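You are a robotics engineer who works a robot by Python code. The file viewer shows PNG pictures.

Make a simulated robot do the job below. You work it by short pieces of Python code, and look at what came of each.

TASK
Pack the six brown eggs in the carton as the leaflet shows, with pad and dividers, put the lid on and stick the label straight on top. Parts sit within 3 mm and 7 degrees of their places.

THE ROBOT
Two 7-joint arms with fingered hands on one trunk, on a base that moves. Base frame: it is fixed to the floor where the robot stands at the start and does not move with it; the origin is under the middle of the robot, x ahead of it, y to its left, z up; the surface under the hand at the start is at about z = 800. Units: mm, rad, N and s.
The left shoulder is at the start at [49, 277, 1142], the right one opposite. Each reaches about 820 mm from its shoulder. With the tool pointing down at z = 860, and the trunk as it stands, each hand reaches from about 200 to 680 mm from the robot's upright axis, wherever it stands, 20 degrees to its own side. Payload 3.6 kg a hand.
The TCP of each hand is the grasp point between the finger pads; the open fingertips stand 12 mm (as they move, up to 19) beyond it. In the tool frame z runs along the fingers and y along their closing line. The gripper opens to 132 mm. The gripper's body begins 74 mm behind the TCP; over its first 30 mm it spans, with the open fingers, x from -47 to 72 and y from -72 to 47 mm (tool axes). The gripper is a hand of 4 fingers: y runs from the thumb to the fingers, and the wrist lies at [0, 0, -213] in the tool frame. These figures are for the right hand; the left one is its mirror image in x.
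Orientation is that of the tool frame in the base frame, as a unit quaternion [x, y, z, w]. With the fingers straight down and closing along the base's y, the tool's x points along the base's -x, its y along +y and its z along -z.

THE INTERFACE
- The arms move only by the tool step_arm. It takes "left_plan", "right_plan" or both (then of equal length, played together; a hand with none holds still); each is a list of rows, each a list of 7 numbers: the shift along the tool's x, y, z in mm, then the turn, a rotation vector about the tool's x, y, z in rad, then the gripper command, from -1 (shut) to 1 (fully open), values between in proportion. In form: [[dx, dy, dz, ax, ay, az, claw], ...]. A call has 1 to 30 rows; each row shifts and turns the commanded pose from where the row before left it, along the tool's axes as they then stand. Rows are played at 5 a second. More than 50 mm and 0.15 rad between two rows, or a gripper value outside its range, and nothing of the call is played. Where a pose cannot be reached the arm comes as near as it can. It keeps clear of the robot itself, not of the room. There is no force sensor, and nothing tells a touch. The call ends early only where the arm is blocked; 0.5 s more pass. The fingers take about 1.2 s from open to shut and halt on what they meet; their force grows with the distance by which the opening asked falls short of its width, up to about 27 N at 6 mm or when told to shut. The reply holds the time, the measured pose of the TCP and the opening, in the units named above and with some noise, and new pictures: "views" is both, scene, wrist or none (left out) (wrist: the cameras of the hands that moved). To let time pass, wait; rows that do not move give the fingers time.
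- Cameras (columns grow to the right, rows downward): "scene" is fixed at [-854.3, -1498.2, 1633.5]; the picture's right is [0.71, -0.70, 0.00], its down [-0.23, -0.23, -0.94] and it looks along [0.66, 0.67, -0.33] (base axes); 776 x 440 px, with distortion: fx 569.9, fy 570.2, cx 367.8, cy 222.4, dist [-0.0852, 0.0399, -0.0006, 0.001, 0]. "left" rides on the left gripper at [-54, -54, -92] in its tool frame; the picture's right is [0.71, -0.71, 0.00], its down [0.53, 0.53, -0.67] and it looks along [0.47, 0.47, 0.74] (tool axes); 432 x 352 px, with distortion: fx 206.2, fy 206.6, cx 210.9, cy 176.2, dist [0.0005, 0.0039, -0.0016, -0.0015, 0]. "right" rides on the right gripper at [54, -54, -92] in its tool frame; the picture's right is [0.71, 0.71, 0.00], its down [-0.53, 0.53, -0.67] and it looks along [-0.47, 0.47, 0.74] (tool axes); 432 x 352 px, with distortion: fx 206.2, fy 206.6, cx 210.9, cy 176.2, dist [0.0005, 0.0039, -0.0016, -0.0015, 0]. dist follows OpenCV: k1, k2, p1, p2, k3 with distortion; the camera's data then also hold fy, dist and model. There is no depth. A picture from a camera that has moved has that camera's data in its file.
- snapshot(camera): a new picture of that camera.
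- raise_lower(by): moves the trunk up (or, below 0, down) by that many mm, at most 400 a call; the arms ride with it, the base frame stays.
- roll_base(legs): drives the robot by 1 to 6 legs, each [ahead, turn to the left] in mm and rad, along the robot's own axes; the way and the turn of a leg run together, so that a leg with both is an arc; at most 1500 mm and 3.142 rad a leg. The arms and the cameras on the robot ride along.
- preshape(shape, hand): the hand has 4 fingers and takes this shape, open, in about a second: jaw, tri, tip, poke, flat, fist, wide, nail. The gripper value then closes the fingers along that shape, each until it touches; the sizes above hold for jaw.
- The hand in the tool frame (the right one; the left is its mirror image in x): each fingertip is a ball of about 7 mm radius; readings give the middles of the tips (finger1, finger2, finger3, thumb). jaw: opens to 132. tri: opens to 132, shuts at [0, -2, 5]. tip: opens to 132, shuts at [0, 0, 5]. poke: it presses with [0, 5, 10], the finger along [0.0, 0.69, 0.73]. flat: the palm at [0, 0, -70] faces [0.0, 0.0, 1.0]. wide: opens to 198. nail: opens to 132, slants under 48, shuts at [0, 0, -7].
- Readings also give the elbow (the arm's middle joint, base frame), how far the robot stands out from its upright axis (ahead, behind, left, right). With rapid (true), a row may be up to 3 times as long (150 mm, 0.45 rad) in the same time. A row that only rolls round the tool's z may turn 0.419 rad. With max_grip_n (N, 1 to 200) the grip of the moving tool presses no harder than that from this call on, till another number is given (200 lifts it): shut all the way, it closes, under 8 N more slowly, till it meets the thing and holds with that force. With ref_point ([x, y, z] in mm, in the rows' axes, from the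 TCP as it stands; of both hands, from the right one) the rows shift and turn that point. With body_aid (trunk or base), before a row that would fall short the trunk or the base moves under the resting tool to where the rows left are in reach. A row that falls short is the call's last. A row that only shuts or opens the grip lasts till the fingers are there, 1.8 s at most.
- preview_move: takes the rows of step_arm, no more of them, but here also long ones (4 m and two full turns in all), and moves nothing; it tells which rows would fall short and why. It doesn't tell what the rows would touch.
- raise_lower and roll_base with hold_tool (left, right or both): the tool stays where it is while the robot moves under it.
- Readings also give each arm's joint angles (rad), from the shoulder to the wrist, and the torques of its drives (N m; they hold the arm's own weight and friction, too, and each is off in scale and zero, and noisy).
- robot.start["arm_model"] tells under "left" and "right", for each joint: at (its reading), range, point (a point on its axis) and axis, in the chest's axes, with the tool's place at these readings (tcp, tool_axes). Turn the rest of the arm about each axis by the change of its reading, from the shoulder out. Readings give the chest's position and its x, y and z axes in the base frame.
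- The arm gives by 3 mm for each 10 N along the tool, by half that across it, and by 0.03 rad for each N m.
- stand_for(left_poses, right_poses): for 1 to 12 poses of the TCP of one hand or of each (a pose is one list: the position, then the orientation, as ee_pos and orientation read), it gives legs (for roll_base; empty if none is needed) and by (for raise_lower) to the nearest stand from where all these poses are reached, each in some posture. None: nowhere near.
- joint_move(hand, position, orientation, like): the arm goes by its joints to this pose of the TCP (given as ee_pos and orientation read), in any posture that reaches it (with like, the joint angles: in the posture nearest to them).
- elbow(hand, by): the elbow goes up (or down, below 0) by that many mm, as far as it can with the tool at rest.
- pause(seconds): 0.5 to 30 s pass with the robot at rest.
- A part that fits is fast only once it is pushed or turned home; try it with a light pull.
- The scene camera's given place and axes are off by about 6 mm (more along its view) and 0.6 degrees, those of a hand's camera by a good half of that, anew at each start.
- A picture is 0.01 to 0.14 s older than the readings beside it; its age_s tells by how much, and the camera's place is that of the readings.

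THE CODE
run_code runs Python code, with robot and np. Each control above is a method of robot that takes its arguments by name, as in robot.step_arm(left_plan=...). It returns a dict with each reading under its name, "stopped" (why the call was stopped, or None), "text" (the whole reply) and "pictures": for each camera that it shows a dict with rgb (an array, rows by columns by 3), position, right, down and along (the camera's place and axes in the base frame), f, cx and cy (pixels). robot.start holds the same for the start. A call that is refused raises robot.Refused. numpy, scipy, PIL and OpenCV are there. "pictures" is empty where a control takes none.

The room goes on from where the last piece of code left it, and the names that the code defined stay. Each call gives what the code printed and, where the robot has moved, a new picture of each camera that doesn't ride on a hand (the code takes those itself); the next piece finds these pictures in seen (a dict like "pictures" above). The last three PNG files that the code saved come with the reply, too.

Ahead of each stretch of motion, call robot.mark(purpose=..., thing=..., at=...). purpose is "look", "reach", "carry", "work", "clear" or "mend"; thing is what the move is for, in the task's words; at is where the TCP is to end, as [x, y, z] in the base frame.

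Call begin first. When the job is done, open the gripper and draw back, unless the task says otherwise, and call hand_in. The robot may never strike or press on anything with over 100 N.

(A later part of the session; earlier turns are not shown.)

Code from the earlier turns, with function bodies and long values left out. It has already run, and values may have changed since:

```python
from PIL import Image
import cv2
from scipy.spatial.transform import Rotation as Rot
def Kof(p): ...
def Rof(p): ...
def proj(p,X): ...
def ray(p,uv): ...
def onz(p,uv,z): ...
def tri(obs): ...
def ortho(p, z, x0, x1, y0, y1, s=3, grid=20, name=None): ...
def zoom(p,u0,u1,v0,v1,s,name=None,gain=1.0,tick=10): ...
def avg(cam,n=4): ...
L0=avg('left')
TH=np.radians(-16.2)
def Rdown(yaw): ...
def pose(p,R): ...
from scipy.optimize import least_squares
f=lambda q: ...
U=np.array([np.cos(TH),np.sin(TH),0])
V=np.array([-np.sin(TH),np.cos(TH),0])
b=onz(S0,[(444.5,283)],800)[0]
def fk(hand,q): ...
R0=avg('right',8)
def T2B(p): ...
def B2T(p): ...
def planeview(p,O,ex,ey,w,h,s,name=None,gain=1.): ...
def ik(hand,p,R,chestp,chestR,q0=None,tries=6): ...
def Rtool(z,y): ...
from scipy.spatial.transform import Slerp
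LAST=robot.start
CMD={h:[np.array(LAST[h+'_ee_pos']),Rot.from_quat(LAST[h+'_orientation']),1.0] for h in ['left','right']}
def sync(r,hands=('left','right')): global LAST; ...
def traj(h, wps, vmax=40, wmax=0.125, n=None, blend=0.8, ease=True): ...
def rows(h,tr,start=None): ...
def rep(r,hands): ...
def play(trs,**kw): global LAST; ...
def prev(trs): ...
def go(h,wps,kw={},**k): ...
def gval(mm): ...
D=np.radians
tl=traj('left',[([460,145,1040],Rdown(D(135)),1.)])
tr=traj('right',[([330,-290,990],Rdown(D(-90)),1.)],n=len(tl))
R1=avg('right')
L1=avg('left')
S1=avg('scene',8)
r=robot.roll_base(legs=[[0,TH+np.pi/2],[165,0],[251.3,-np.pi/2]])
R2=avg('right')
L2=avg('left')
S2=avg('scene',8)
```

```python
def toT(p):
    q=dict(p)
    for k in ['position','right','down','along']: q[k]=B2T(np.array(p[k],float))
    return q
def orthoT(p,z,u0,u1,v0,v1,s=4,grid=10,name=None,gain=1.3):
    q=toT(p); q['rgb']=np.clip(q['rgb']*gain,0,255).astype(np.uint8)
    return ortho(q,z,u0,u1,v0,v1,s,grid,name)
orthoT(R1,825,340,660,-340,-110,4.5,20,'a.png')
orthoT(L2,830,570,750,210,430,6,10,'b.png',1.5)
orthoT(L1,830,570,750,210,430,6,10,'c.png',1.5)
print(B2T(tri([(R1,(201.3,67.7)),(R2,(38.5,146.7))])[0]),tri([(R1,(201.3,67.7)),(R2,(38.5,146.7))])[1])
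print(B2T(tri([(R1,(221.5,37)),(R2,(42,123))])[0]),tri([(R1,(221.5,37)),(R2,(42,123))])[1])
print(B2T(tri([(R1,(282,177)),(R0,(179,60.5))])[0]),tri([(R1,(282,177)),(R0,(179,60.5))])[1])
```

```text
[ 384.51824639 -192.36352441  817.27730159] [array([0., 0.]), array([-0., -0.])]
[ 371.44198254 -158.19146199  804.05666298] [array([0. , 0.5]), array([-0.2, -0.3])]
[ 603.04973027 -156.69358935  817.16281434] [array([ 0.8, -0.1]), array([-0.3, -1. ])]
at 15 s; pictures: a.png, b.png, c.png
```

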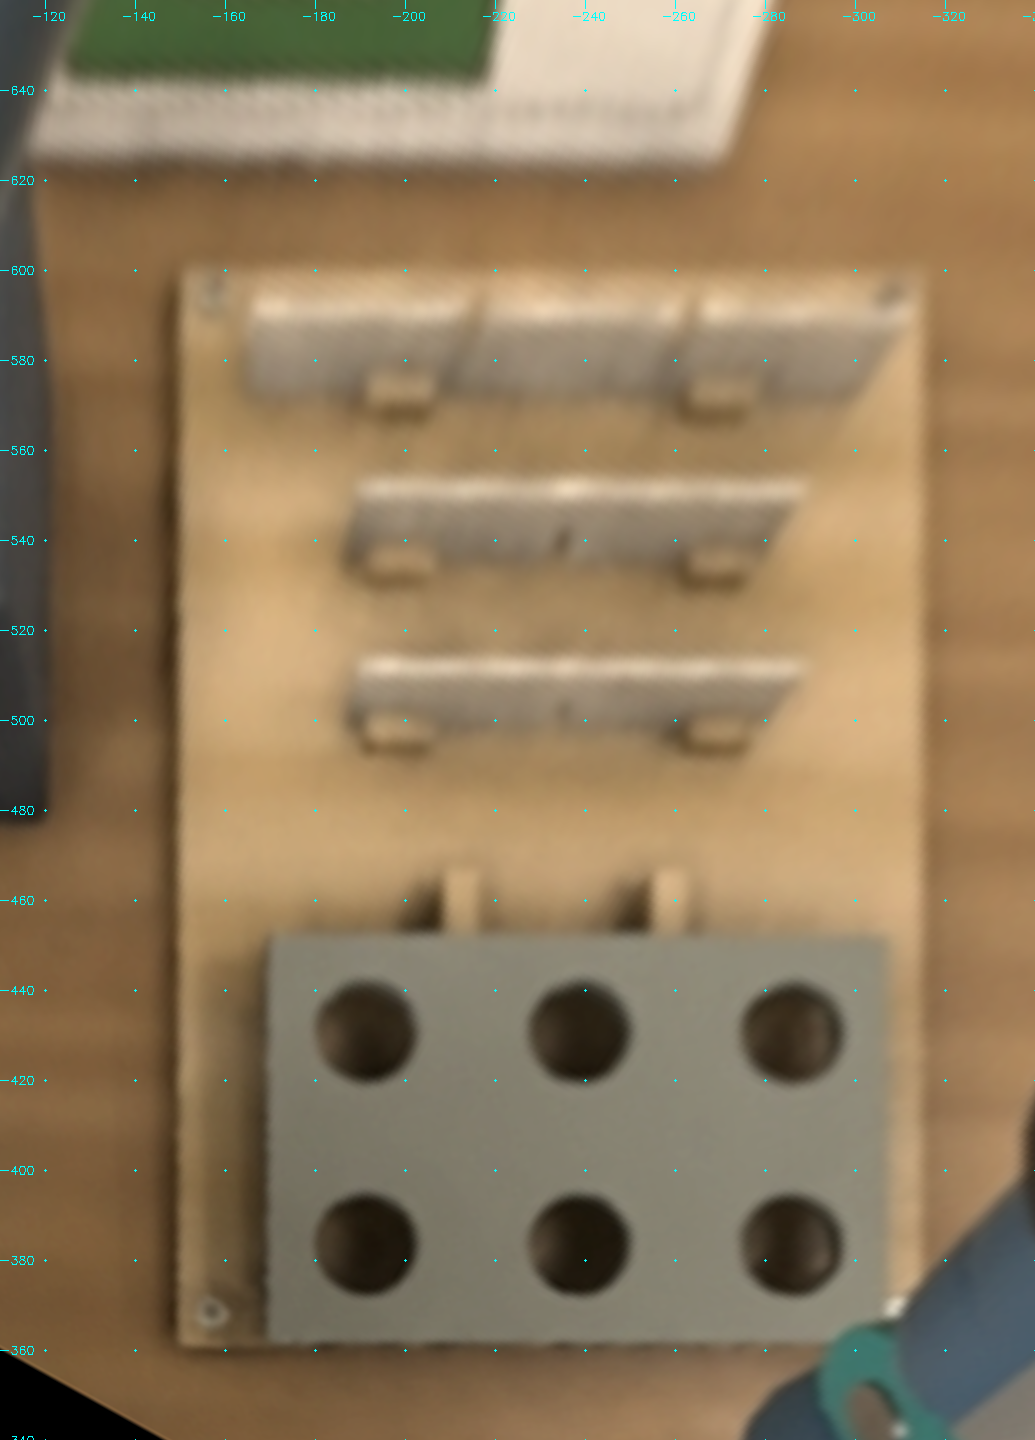

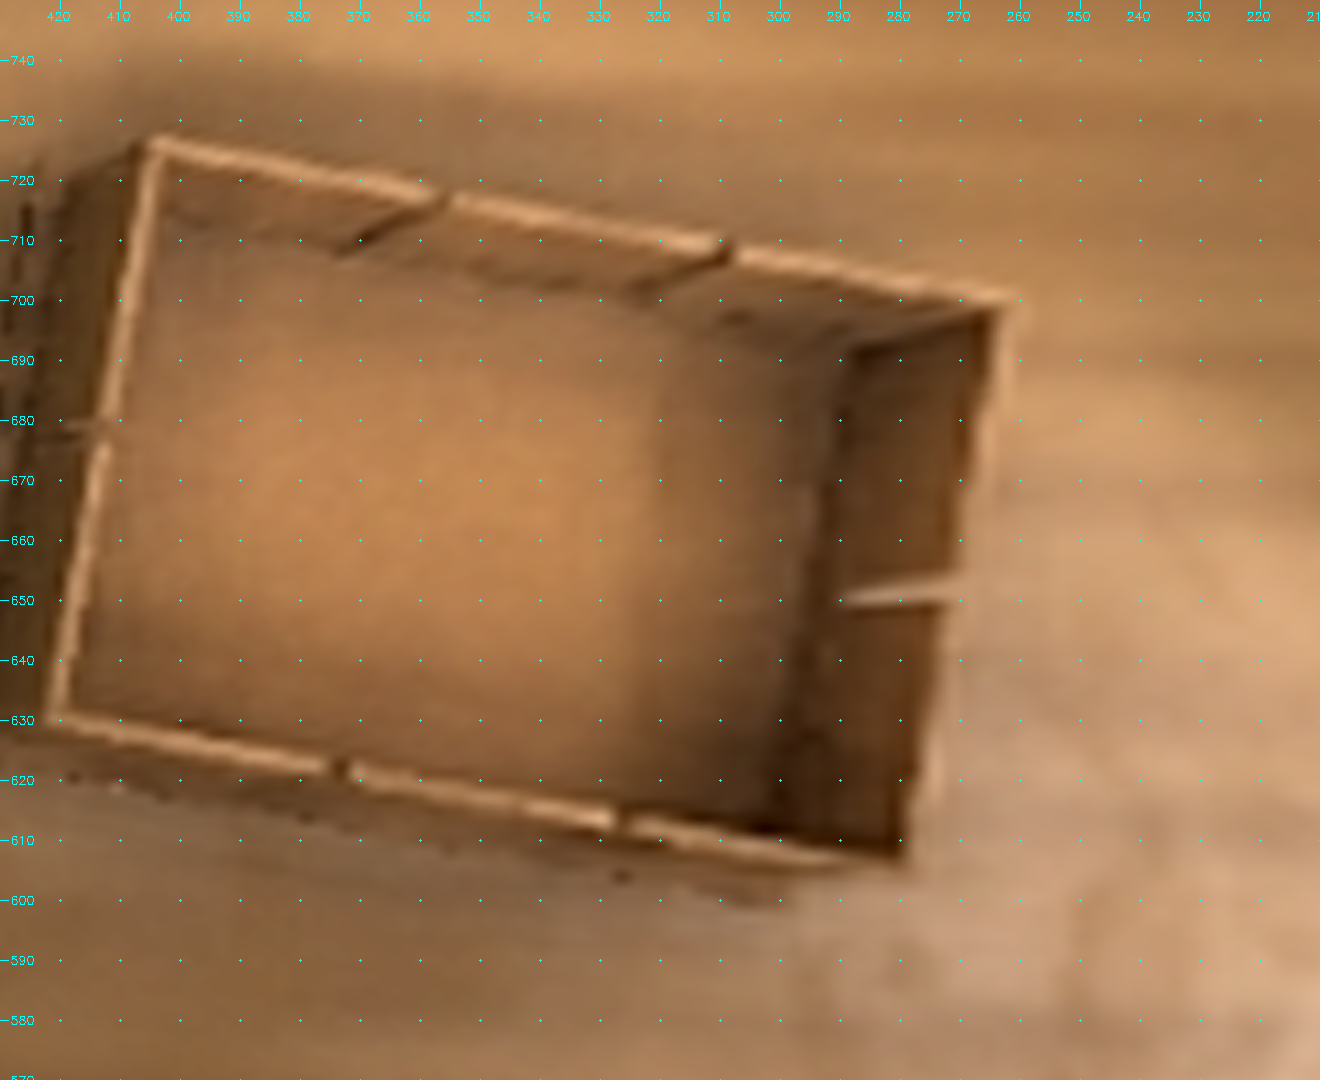

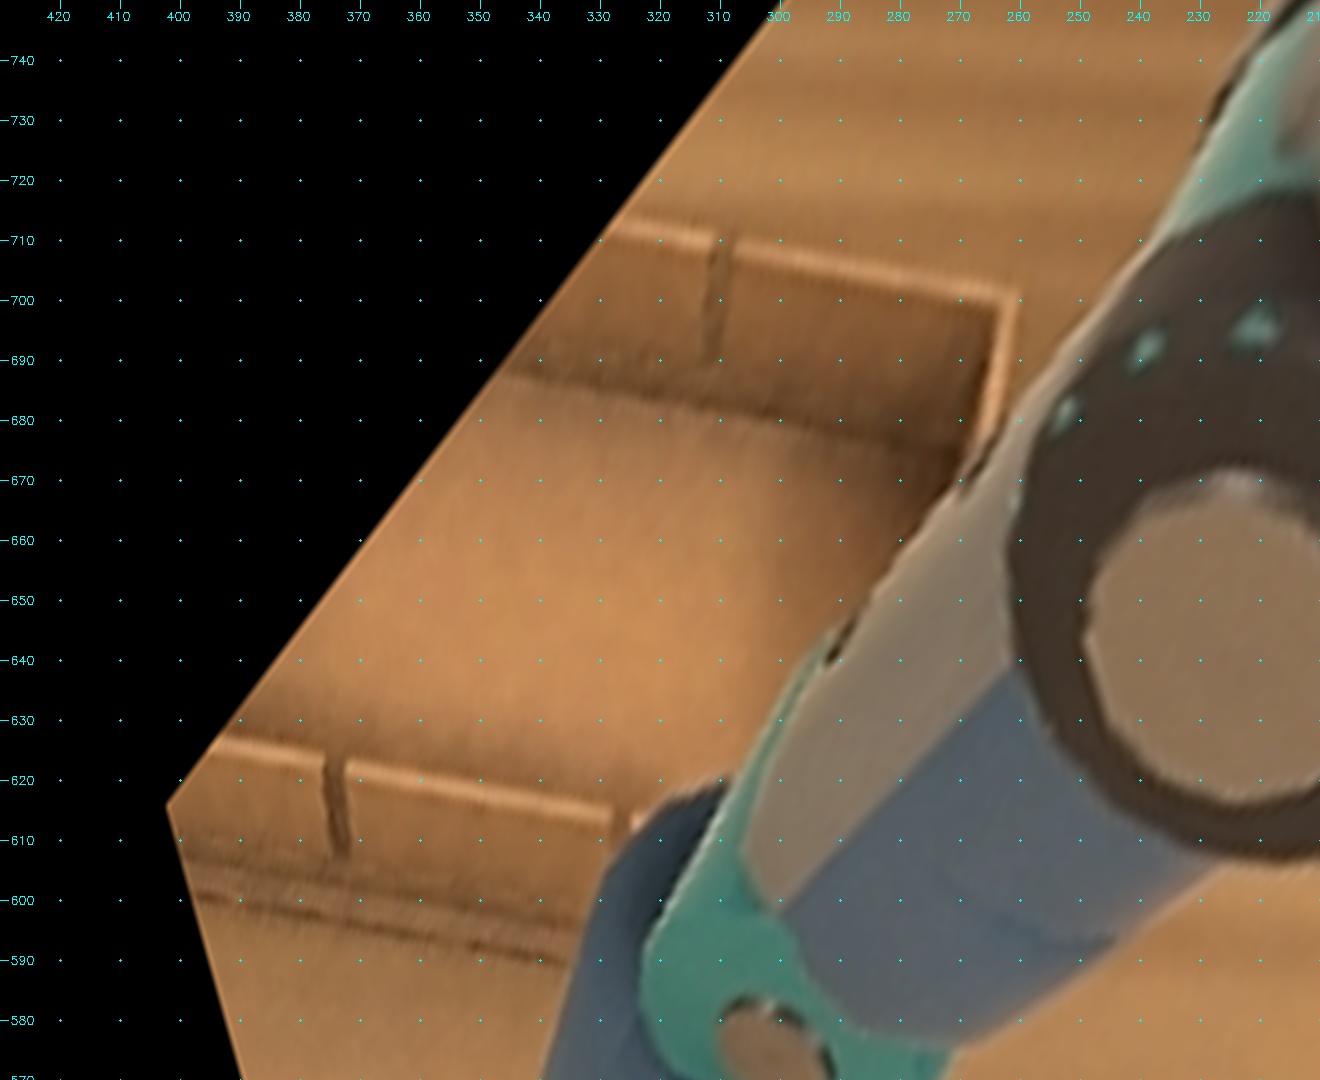

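```python
for c in ['right','left']:
    ps=[robot.snapshot(camera=c)['pictures'][c] for i in range(4)]
    for p in ps: print(p['position'],p['along'],p['age_s'])
    print('pixel noise',np.std(ps[0]['rgb'].astype(float)-ps[1]['rgb'])/1.414)
    Re=Rot.from_quat(LAST[c+'_orientation']); print(Re.inv().apply(ps[0]['position']-LAST[c+'_ee_pos']),Re.inv().apply(Rof(ps[0])))
zoom(L2,195,285,105,200,13,'a.png',1.6,10)
zoom(L1,350,432,0,135,10,'b.png',1.6,10)
zoom(R1,175,295,110,215,11,'c.png',1.3,10)
```

```text
[ 458.    -5.3 1084.3] [ 0.3284 -0.5829 -0.7432] 0.025
[ 458.    -5.3 1084.3] [ 0.3284 -0.5829 -0.7432] 0.025
[ 458.    -5.3 1084.3] [ 0.3284 -0.5829 -0.7432] 0.025
[ 458.    -5.3 1084.3] [ 0.3284 -0.5829 -0.7432] 0.025
pixel noise 1.0777587897508076
[ 52.84293163 -54.83032534 -91.5       ] [[ 7.08102451e-01  7.06109705e-01 -6.49599946e-05]
 [-5.24840847e-01  5.26260478e-01 -6.69023164e-01]
 [-4.72369563e-01  4.73771036e-01  7.43241550e-01]]
[ 755.7  386.8 1134. ] [-0.1792 -0.6456 -0.7423] 0.024
[ 755.7  386.8 1134. ] [-0.1792 -0.6456 -0.7423] 0.024
[ 755.7  386.8 1134. ] [-0.1792 -0.6456 -0.7423] 0.024
[ 755.7  386.8 1134. ] [-0.1792 -0.6456 -0.7423] 0.024
pixel noise 3.323874756187274
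[-54.62352424 -53.32340294 -91.64046758] [[ 0.70611625 -0.70809549 -0.00079101]
 [ 0.52551685  0.524796   -0.66964259]
 [ 0.47458601  0.47242982  0.74268309]]
at 15 s; pictures: a.png, b.png, c.png
```

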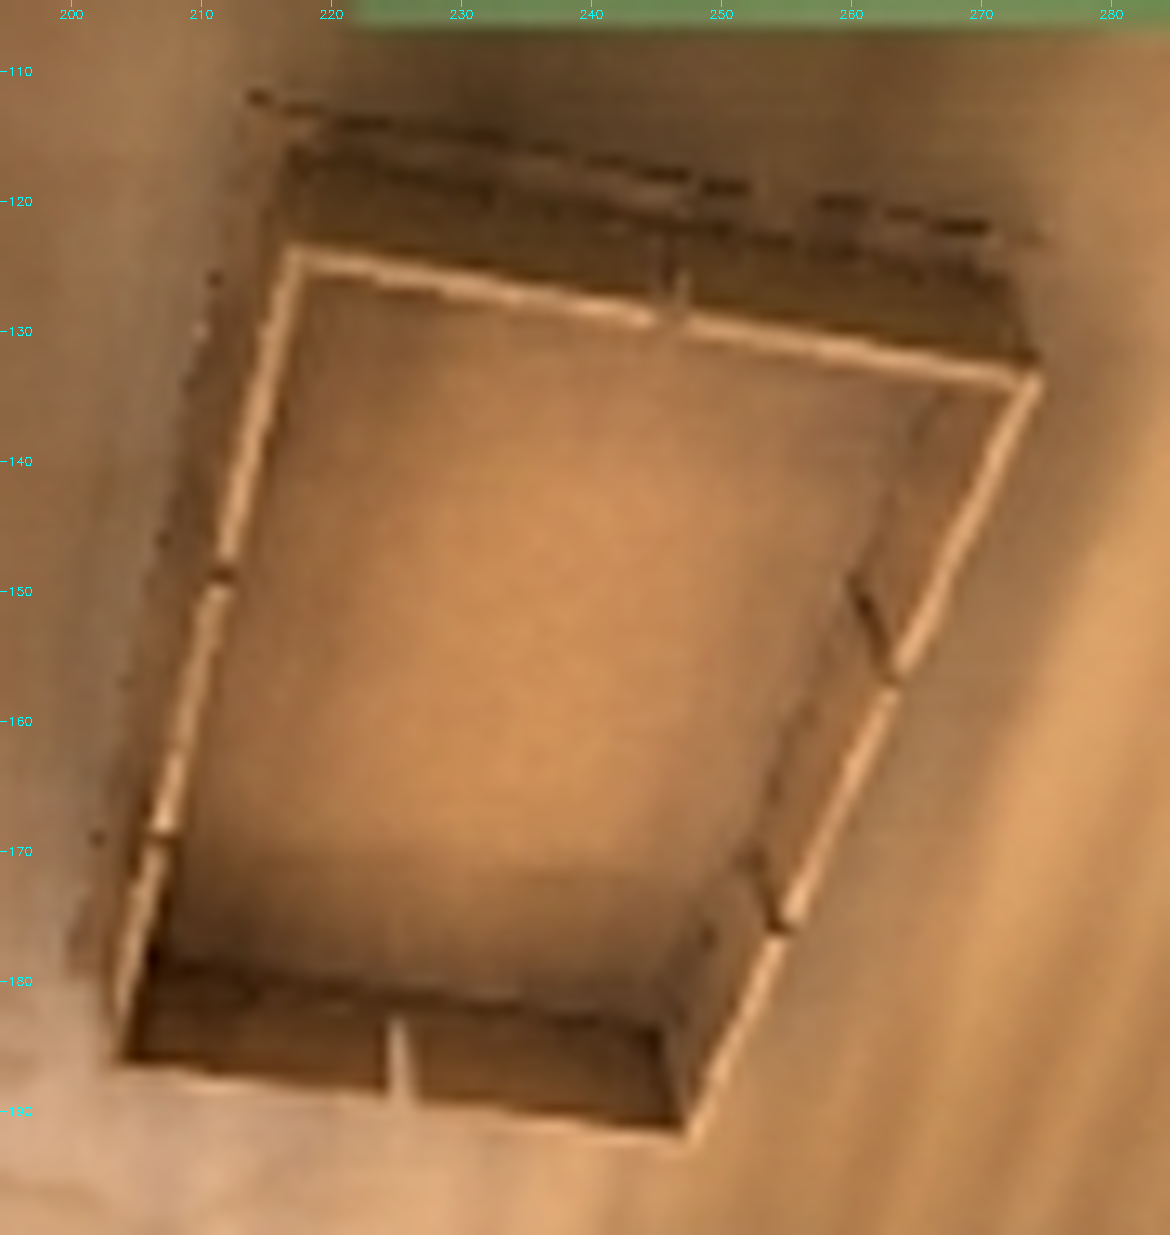

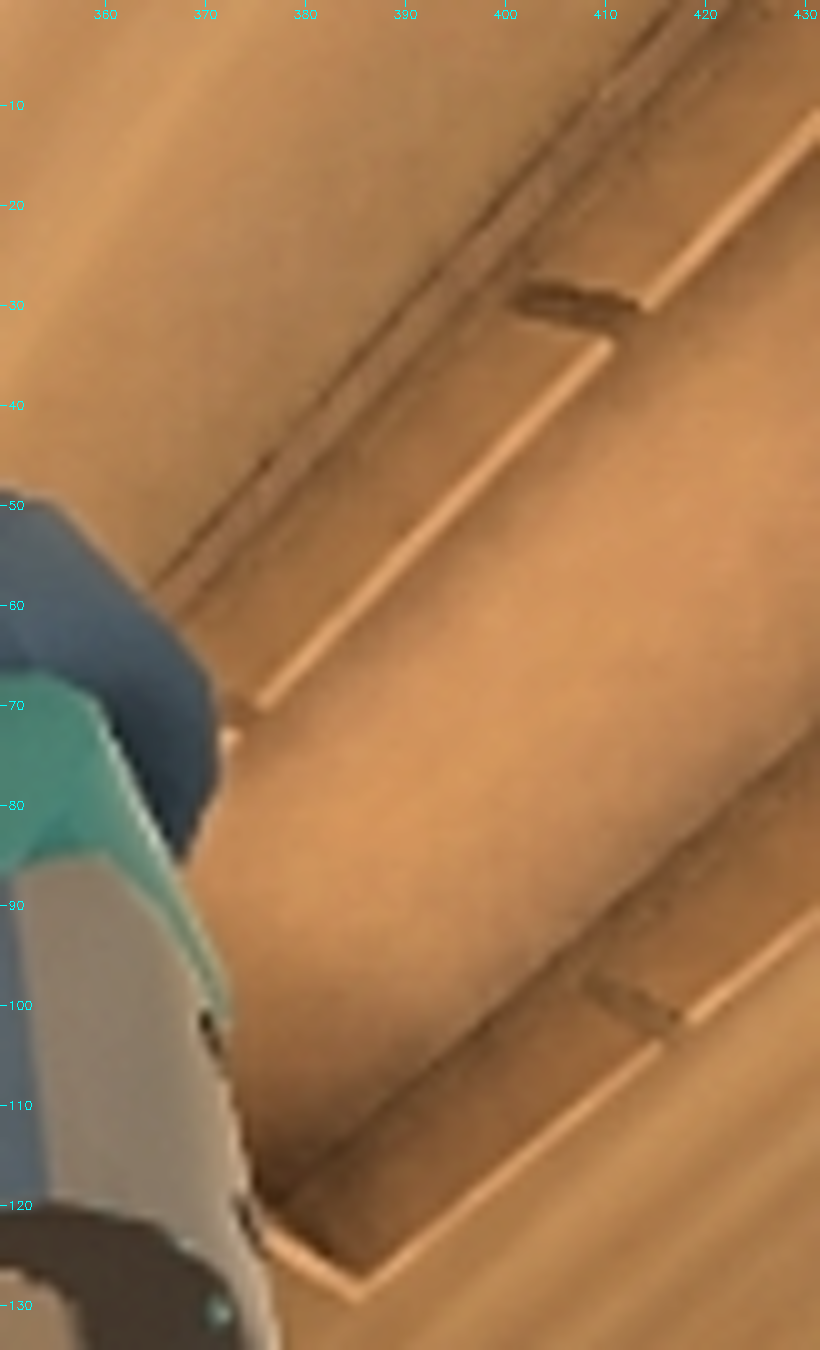

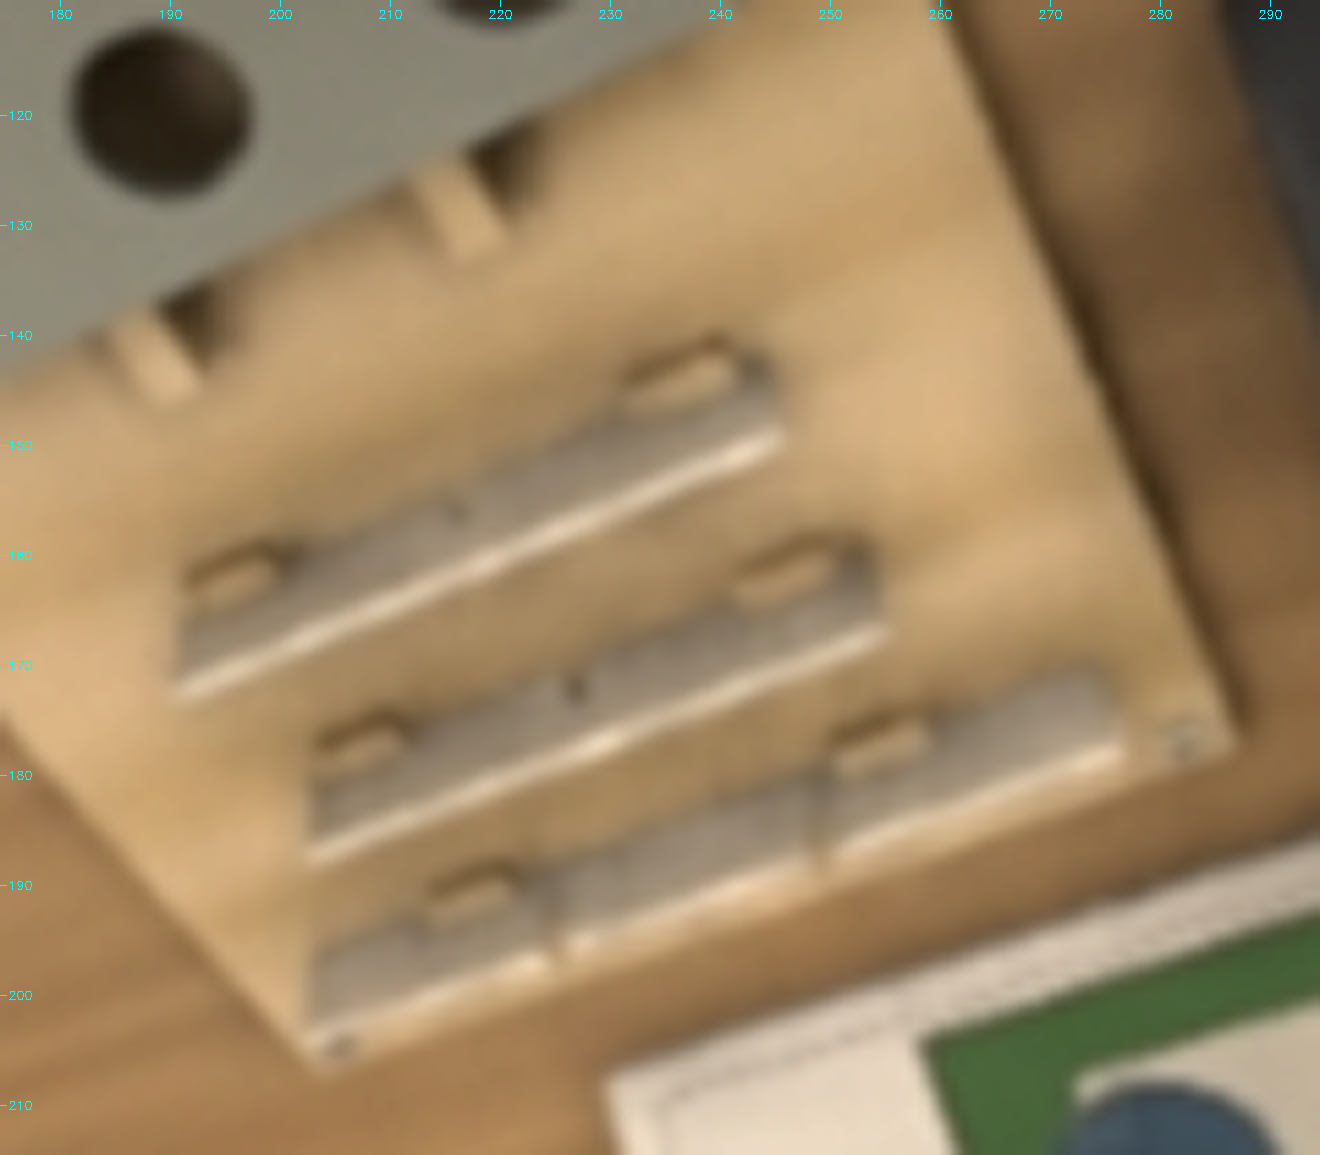

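```python
zoom(R2,0,200,100,220,7,'a.png',1.3,10)
# hand masks (jaw open) from the frames that don't change
def handmask(ps):
    a=np.array([cv2.GaussianBlur(p['rgb'],(0,0),1).astype(float) for p in ps])
    r,g,b=a[...,0],a[...,1],a[...,2]
    return a
mR=np.zeros((352,432),np.uint8); mL=mR.copy()
cv2.fillPoly(mR,[np.array([[55,352],[88,285],[62,165],[70,70],[95,52],[125,65],[130,150],[143,205],[162,205],[168,278],[262,266],[268,208],[298,205],[312,140],[312,65],[340,53],[368,70],[384,170],[364,300],[395,352]])],1)
cv2.fillPoly(mL,[np.array([[40,352],[58,295],[32,165],[50,60],[80,44],[112,60],[112,160],[128,207],[156,207],[160,286],[262,292],[268,207],[298,207],[313,140],[312,60],[345,45],[375,65],[392,170],[375,310],[395,352]])],1)
LB=B2T(b)+np.array([-21,0,0]); 
for nm,o in [('lab1',[(R0,(249.3,93.5)),(R2,(154,190))]),('lab2',[(R0,(263.4,129)),(R2,(180.5,168)),(R1,(389.5,135))]),('lab3',[(R1,(391,67.5)),(R2,(127,130))]),
   ('lf1',[(R0,(127,33)),(R1,(258.5,204)),(R2,(169.5,225))]),('lf2',[(R0,(169,96)),(R2,(198.5,206))]),('lf3',[(R0,(145.5,121.5)),(R2,(209,237))]),('lf4',[(R0,(191,268)),(R2,(411,265.5))]),('lf5',[(R0,(207.5,153)),(R2,(249,173))])]:
    X,e=tri(o); print(nm,np.round(B2T(X),1),e)
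```

```text
lab1 [533.  -85.1 877.4] [array([-1.8,  1.9]), array([-2.1, -1. ])]
lab2 [534.6 -27.9 878. ] [array([-2.5,  0.7]), array([-2.2,  0.4]), array([ 2.4, -2.4])]
lab3 [459.1 -28.5 874.1] [array([-0. ,  0.1]), array([-0. , -0.1])]
lf1 [ 651.  -216.9  815.4] [array([-2.6,  1.4]), array([ 1. , -1.1]), array([-1.7, -0.2])]
lf2 [ 650.  -119.5  817. ] [array([-0.9,  1.4]), array([-1.1, -0.7])]
lf3 [ 681.7 -119.4  873.4] [array([-0.5,  0.9]), array([-0.7, -0.5])]
lf4 [745.5 122.2 983.1] [array([-0.2,  1. ]), array([-1.8, -1.5])]
lf5 [648.8   7.4 820.1] [array([-0.6,  0.9]), array([-1. , -0.7])]
at 15 s; pictures: a.png
```

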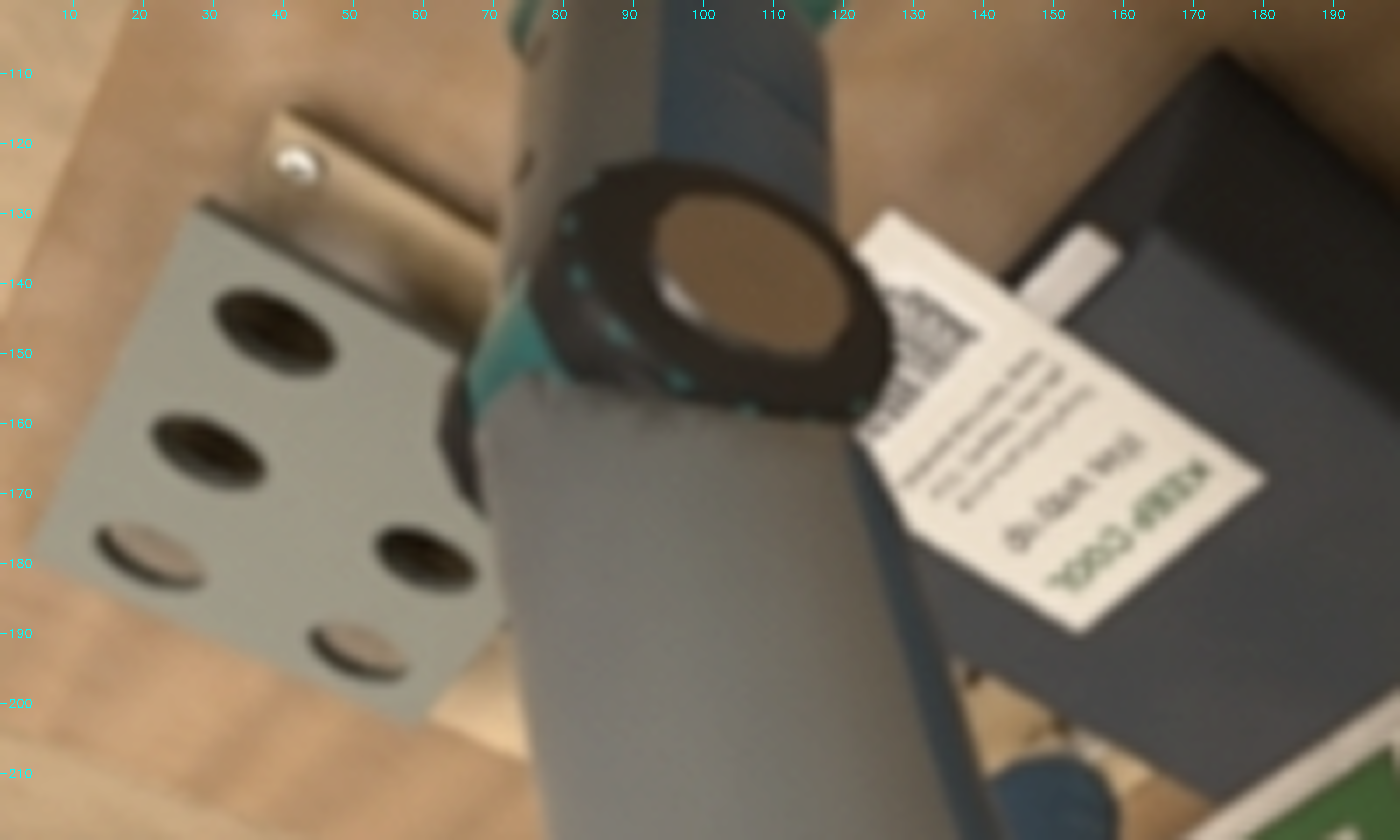

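```python
VW={'R0':(R0,'R',mR),'R1':(R1,'R',mR),'R2':(R2,'R',mR),'L0':(L0,'L',mL),'L1':(L1,'L',mL),'L2':(L2,'L',mL)}
CAL={'R':np.zeros(6),'L':np.zeros(6),'S':np.zeros(6)}
def cal(p,c,x=None):
    x=CAL[c] if x is None else x
    R=Rof(p); q=dict(p); q['position']=p['position']+x[:3]@R
    Rn=Rot.from_rotvec(x[3:]*1e-3).as_matrix()@R
    q['right'],q['down'],q['along']=Rn; return q
def patch(p,X,e1,e2,hw,s,mask=None):
    a=np.arange(-int(hw*s),int(hw*s)+1)/s; A,B=np.meshgrid(a,a)
    uv=proj(p,X+A[...,None]*e1+B[...,None]*e2).reshape(*A.shape,2).astype(np.float32)
    g=cv2.cvtColor(p['rgb'],cv2.COLOR_RGB2GRAY).astype(np.float32)
    im=cv2.remap(g,uv[...,0],uv[...,1],cv2.INTER_CUBIC)
    bad=(uv[...,0]<1)|(uv[...,0]>p['rgb'].shape[1]-2)|(uv[...,1]<1)|(uv[...,1]>p['rgb'].shape[0]-2)
    if mask is not None: bad|=cv2.remap(mask,uv[...,0],uv[...,1],cv2.INTER_NEAREST)>0
    return cv2.GaussianBlur(im,(0,0),s*.8),bad
def match(views,X,e1,e2,hw=12,sr=7,s=2,thr=.9):
    ok=[]
    for k in views:
        p,c,m=VW[k]; im,bad=patch(cal(p,c),X,e1,e2,hw,s,m)
        if not bad.any(): ok.append((np.linalg.norm(p['position']-X),k,im))
    ok.sort(key=lambda t:t[0])
    if len(ok)<2: return {}
    _,k0,t=ok[0]; obs={k0:proj(cal(*VW[k0][:2]),X)[0]}
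    if t.std()<4: return {}
    for _,k,_ in ok[1:]:
        p=cal(*VW[k][:2]); im,_=patch(p,X,e1,e2,hw+sr,s)
        c=cv2.matchTemplate(im,t,cv2.TM_CCOEFF_NORMED); i,j=np.unravel_index(c.argmax(),c.shape)
        if c[i,j]<thr or min(i,j)==0 or max(i,j)==c.shape[0]-1: continue
        cc=c[i-1:i+2,j-1:j+2]; g=np.array([cc[1,2]-cc[1,0],cc[2,1]-cc[0,1]])/2
        Hh=np.array([[cc[1,2]-2*cc[1,1]+cc[1,0],(cc[2,2]+cc[0,0]-cc[0,2]-cc[2,0])/4],[0,cc[2,1]-2*cc[1,1]+cc[0,1]]]);Hh[1,0]=Hh[0,1]
        ev=np.linalg.eigvalsh(-Hh)
        if ev[0]<ev[1]*.12: continue
        d=(np.array([j,i])-np.linalg.solve(Hh,g)-sr*s)/s
        obs[k]=proj(p,X+d[0]*e1+d[1]*e2)[0]
    return obs if len(obs)>1 else {}
upL=T2B([.55,0,1]);upL/=np.linalg.norm(upL)
FE=[]
for u in (384,431):
    for v in (-192,-239,-286): FE.append((T2B([u,v,821]),U,V,14))
for X in ([371,-158,805],[608,-157,805]): FE.append((T2B(X),U,V,7))
for u in np.arange(465,535,12):
    for v in (-75,-57,-38): FE.append((T2B([u,v,876]),U,V,9))
for s_ in np.arange(10,290,16):
    for v in np.arange(-240,140,16): FE.append((T2B([641,v,800])+upL*s_,upL,V,13))
for X in ([631,421,830],[700,261,830],[622,373,830],[709,309,830]): FE.append((T2B(X),U,V,5))
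sc=B2T(onz(L1,[(248,26.5),(207.5,147),(299.5,38)],820)); print(sc)
for X in sc: FE.append((T2B(X),U,V,8))
def runmatch():
    global OBS
    OBS=[]
    for X,e1,e2,hw in FE:
        o=match(list(VW),X,e1,e2,hw)
        if o: OBS.append((X,o))
    import collections
    print(len(OBS),collections.Counter(tuple(sorted(o)) for X,o in OBS))
def BA(OBS,sv=(.3,.5),extra=None):
    ks=list(VW); nv=len(ks)
    X0=np.array([X for X,o in OBS])
    idx={k:[i for i,(X,o) in enumerate(OBS) if k in o] for k in ks}
    uvs={k:np.array([OBS[i][1][k] for i in idx[k]]) for k in ks}
    def cams(x): 
        cl={'R':x[:6],'L':x[6:12]}
        return {k:cal(VW[k][0],VW[k][1],cl[VW[k][1]]+x[12+6*j:18+6*j]) for j,k in enumerate(ks)}
    def pts(cs):
        A=np.zeros((len(OBS),3,3));bb=np.zeros((len(OBS),3))
        for k in ks:
            if not idx[k]: continue
            d=ray(cs[k],uvs[k]); w=1/np.sum((X0[idx[k]]-cs[k]['position'])**2,1)
            M=(np.eye(3)-d[:,:,None]*d[:,None,:])*w[:,None,None]; A[idx[k]]+=M; bb[idx[k]]+=M@cs[k]['position']
        return np.linalg.solve(A,bb[...,None])[...,0]
    def f(x,full=False):
        cs=cams(x);Xs=pts(cs)
        e=np.concatenate([(proj(cs[k],Xs[idx[k]])-uvs[k]).ravel() for k in ks if idx[k]])
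        if full: return Xs,e,cs
        e=e/.25; e=e/(1+(e/2)**2)**.25
        return np.r_[e,x[:12]/np.tile([3,3,3,6,6,6],2),x[12:]/np.tile([sv[0]]*3+[sv[1]]*3,nv)]
    s=least_squares(f,np.r_[CAL['R'],CAL['L'],np.zeros(6*nv)])
    Xs,e,cs=f(s.x,True); sd=np.sqrt(np.diag(np.linalg.inv(s.jac.T@s.jac)))
    print('rms',e.std(),'med',np.median(abs(e)));print('R',s.x[:6].round(2),sd[:6].round(2));print('L',s.x[6:12].round(2),sd[6:12].round(2))
    print(s.x[12:].reshape(-1,6).round(2))
    CAL['R'],CAL['L']=s.x[:6],s.x[6:12]
    return Xs
for it in range(2):
    runmatch(); Xs=BA(OBS)
for (X,o),Y in zip(OBS,Xs):
    if B2T(X)[0]<630 or B2T(X)[1]>200: print(B2T(X).round(1),B2T(Y).round(1),list(o))
```

```text
[[431.18382877 323.01567485 820.        ]
 [431.38593442 138.18993185 820.        ]
 [498.91943711 330.68254871 820.        ]]
85 Counter({('R0', 'R2'): 22, ('L2', 'R0'): 14, ('L2', 'R0', 'R2'): 12, ('L1', 'R2'): 8, ('L1', 'R0', 'R2'): 5, ('L1', 'R0'): 4, ('R1', 'R2'): 3, ('L1', 'L2', 'R0', 'R2'): 3, ('L2', 'R0', 'R1', 'R2'): 3, ('L1', 'R1'): 2, ('L2', 'R2'): 2, ('R0', 'R1'): 2, ('L1', 'L2', 'R0', 'R1'): 1, ('L1', 'R0', 'R1', 'R2'): 1, ('L1', 'R0', 'R1'): 1, ('L1', 'L2', 'R2'): 1, ('R0', 'R1', 'R2'): 1})
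rms 0.24417315315797442 med 0.059282236744166994
R [-3.58 -2.2  -4.67  1.77  1.63  5.17] [0.57 1.55 1.69 1.31 1.63 1.46]
L [ 0.22 -0.05  2.75  4.11 -0.18  3.63] [1.19 1.79 1.9  1.92 2.19 2.4 ]
[[-0.04 -0.04  0.07 -0.06  0.02 -0.19]
 [ 0.21 -0.25  0.34 -0.18 -0.06  0.61]
 [-0.2   0.27 -0.46  0.25  0.04 -0.38]
 [-0.   -0.   -0.   -0.   -0.    0.  ]
 [-0.26  0.12 -0.    0.36  0.42 -0.15]
 [ 0.26 -0.12  0.03 -0.33 -0.42  0.17]]
72 Counter({('R0', 'R2'): 27, ('L2', 'R0', 'R2'): 8, ('L1', 'R2'): 6, ('L1', 'R0'): 4, ('R0', 'R1'): 4, ('L1', 'L2', 'R0', 'R2'): 3, ('L1', 'R0', 'R2'): 3, ('R1', 'R2'): 2, ('L1', 'R1'): 2, ('L2', 'R2'): 2, ('L1', 'L2', 'R2'): 2, ('L2', 'R0', 'R1', 'R2'): 2, ('L2', 'R0'): 2, ('R0', 'R1', 'R2'): 2, ('L1', 'R0', 'R1'): 1, ('L1', 'L2', 'R0'): 1, ('L0', 'L1'): 1})
rms 0.1509486110998703 med 0.050814787063508504
R [-3.88 -2.35 -4.31  2.3   0.39  4.35] [0.61 1.54 1.71 1.32 1.74 1.4 ]
L [ 1.4  -0.87  1.63  4.49  0.85  2.46] [0.95 1.71 1.81 2.11 2.05 2.38]
[[-0.11  0.04  0.11  0.04  0.12 -0.14]
 [ 0.15 -0.27  0.18 -0.21 -0.08  0.5 ]
 [-0.08  0.21 -0.34  0.18 -0.04 -0.33]
 [ 0.07 -0.01 -0.01 -0.02 -0.06 -0.04]
 [-0.36  0.11  0.02  0.28  0.63 -0.2 ]
 [ 0.3  -0.11  0.01 -0.23 -0.56  0.26]]
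[ 384. -192.  821.] [ 384.7 -192.2  818.8] ['R1', 'R2']
[ 384. -239.  821.] [ 384.7 -239.5  818.4] ['R1', 'R2']
[ 431. -192.  821.] [ 431.6 -192.   819.4] ['R1', 'L1']
[ 431. -239.  821.] [ 431.5 -239.   819.8] ['R1', 'L1']
[465. -75. 876.] [464.9 -74.2 874.8] ['R0', 'L1']
[477. -38. 876.] [477.  -36.9 874.6] ['R0', 'L1']
[501. -75. 876.] [501.1 -74.1 874.7] ['R0', 'L1']
[501. -57. 876.] [501.4 -58.2 874.8] ['R2', 'R0']
[501. -38. 876.] [501.4 -39.1 874.8] ['R2', 'R0']
[513. -75. 876.] [513.5 -76.4 874.7] ['R2', 'R0']
[513. -57. 876.] [513.4 -58.2 874.9] ['R2', 'R0']
[513. -38. 876.] [513.5 -39.2 874.7] ['R2', 'R0']
[525. -38. 876.] [525.8 -39.3 874.6] ['R2', 'R0', 'L1', 'L2']
[431.2 323.  820. ] [429.9 324.8 830. ] ['L1', 'L0']
at 15 s; pictures: none, as the robot has not moved
```

```python
MOUNT={}
for h,p,sg in [('right',R2,1),('left',L2,-1)]:
    a=np.array([-54.*sg,54,85]);a/=np.linalg.norm(a)
    rt=np.array([1,sg,0])/np.sqrt(2); MOUNT[h]=(np.array([54.*sg,-54,-92]),np.array([rt,np.cross(a,rt),a]))
    print(MOUNT[h][1].round(4))
def toolof(p,h):
    m,Rm=MOUNT[h]; Rt=Rof(p).T@Rm
    return p['position']-Rt@m,Rot.from_matrix(Rt)
for p,h in [(R0,'right'),(R1,'right'),(R2,'right'),(L0,'left'),(L1,'left'),(L2,'left')]:
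    t,R=toolof(p,h); print(t.round(2),R.as_quat().round(4))
RP=Rdown(TH-np.pi/2)
robot.mark(purpose='reach',thing='pad',at=[float(x) for x in T2B([408,-239,820])])
r=robot.preshape(shape='tip',hand='right'); print(r['right_fingertips'],r['right_finger_gap'],r['right_ee_pos'])
CMD['right'][0],CMD['right'][1]=toolof(R2,'right')
tr=traj('right',[(T2B([420,-170,950]),RP,gval(60)),(T2B([408,-239,885]),RP,gval(33.3))])
prev({'right':tr})
```

```text
[[ 0.7071  0.7071  0.    ]
 [-0.526   0.526  -0.6683]
 [-0.4726  0.4726  0.7439]]
[[ 0.7071 -0.7071  0.    ]
 [ 0.526   0.526  -0.6683]
 [ 0.4726  0.4726  0.7439]]
[ 502.94 -284.51 1062.76] [-0.e+00  1.e+00 -6.e-04  2.e-04]
[ 329.85 -289.34  993.24] [ 7.086e-01  7.056e-01 -2.100e-03 -4.000e-04]
[495.53 -71.91 992.37] [ 7.966e-01  6.046e-01 -0.000e+00  5.000e-04]
[ 483.62  233.37 1097.38] [ 2.e-04  1.e+00 -3.e-04 -0.e+00]
[ 458.78  147.37 1041.73] [ 9.248e-01 -3.804e-01 -6.000e-04  1.200e-03]
[ 735.23  313.01 1042.17] [ 8.630e-01 -5.052e-01  1.600e-03  8.000e-04]
[[93.2, 0.0, -6.0], [0.6, 72.3, 4.9], [-93.1, 0.2, -5.8], [0.1, -72.8, 5.0]] 132.1 [497.1, -72.0, 993.2]
11 every row is in reach
right fingertips at the last pose, as now bent (base frame): [[352.0, -253.0, 891.0], [395.0, -363.0, 879.0], [300.0, -432.0, 890.0], [256.0, -322.0, 880.0]]
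at 15 s; pictures: scene
```

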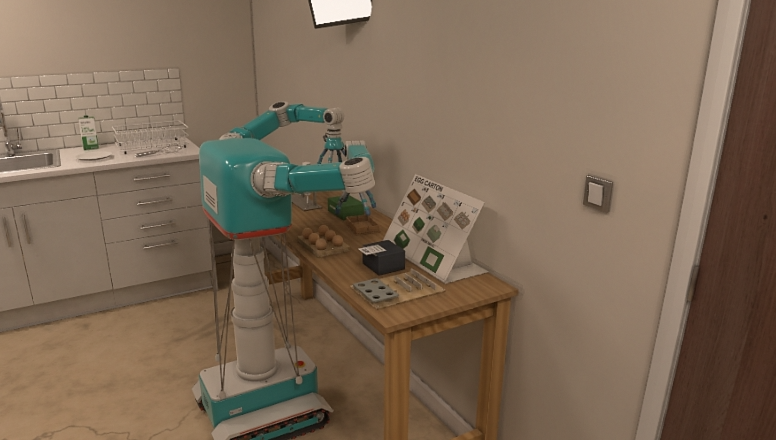

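```python
r=play({'right':tr}); print(r['right_fingertips'])
R3=avg('right'); S3=avg('scene',8)
def overlay(p,pts=(),segs=(),s=3,box=None,name=None,gain=1.25,col=(255,0,0),tick=20):
    u0,u1,v0,v1=box or (0,p['rgb'].shape[1],0,p['rgb'].shape[0])
    im=zoom(p,u0,u1,v0,v1,s,None,gain,tick)
    F=lambda q:tuple(int(round(x*16)) for x in np.clip((q-[u0,v0]+.5)*s-.5,-5000,5000))
    for X in pts: cv2.circle(im,F(proj(p,X)[0]),40,col,-1,cv2.LINE_AA,4)
    for a,b_ in segs:
        q=proj(p,np.linspace(a,b_,8))
        for i in range(7): cv2.line(im,F(q[i]),F(q[i+1]),col,1,cv2.LINE_AA,4)
    if name: Image.fromarray(im).save(name)
    return im
def tipsW(r,h,p=None):
    t,R=(np.array(r[h+'_ee_pos']),Rot.from_quat(r[h+'_orientation'])) if p is None else toolof(p,h)
    return t+R.apply(r[h+'_fingertips'])
overlay(cal(R3,'R'),list(tipsW(r,'right',R3))+[T2B([u,v,819]) for u in (384.7,431.6) for v in (-192,-239.3,-286.5)],name='a.png')
zoom(S3,320,450,190,320,9,'b.png',1.3,10)
print(B2T(toolof(R3,'right')[0]))
```

```text
right t 18.2 T [ 406.5 -236.8  882. ] err [-1.5  2.2 -3. ] rot [ 0.2 -0.1 -0.1] gap 33.4 q [0.89, 2.166, -1.471, 2.011, 1.869, -0.929, -0.019] elbow [ 172. -208. 1263.]
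[[93.3, 0.3, -8.2], [0.4, 15.5, 2.0], [-94.4, -0.8, -8.2], [-0.3, -18.0, 3.0]]
[ 406.85201165 -237.91264675  883.50096839]
at 18 s; pictures: scene, a.png, b.png
```

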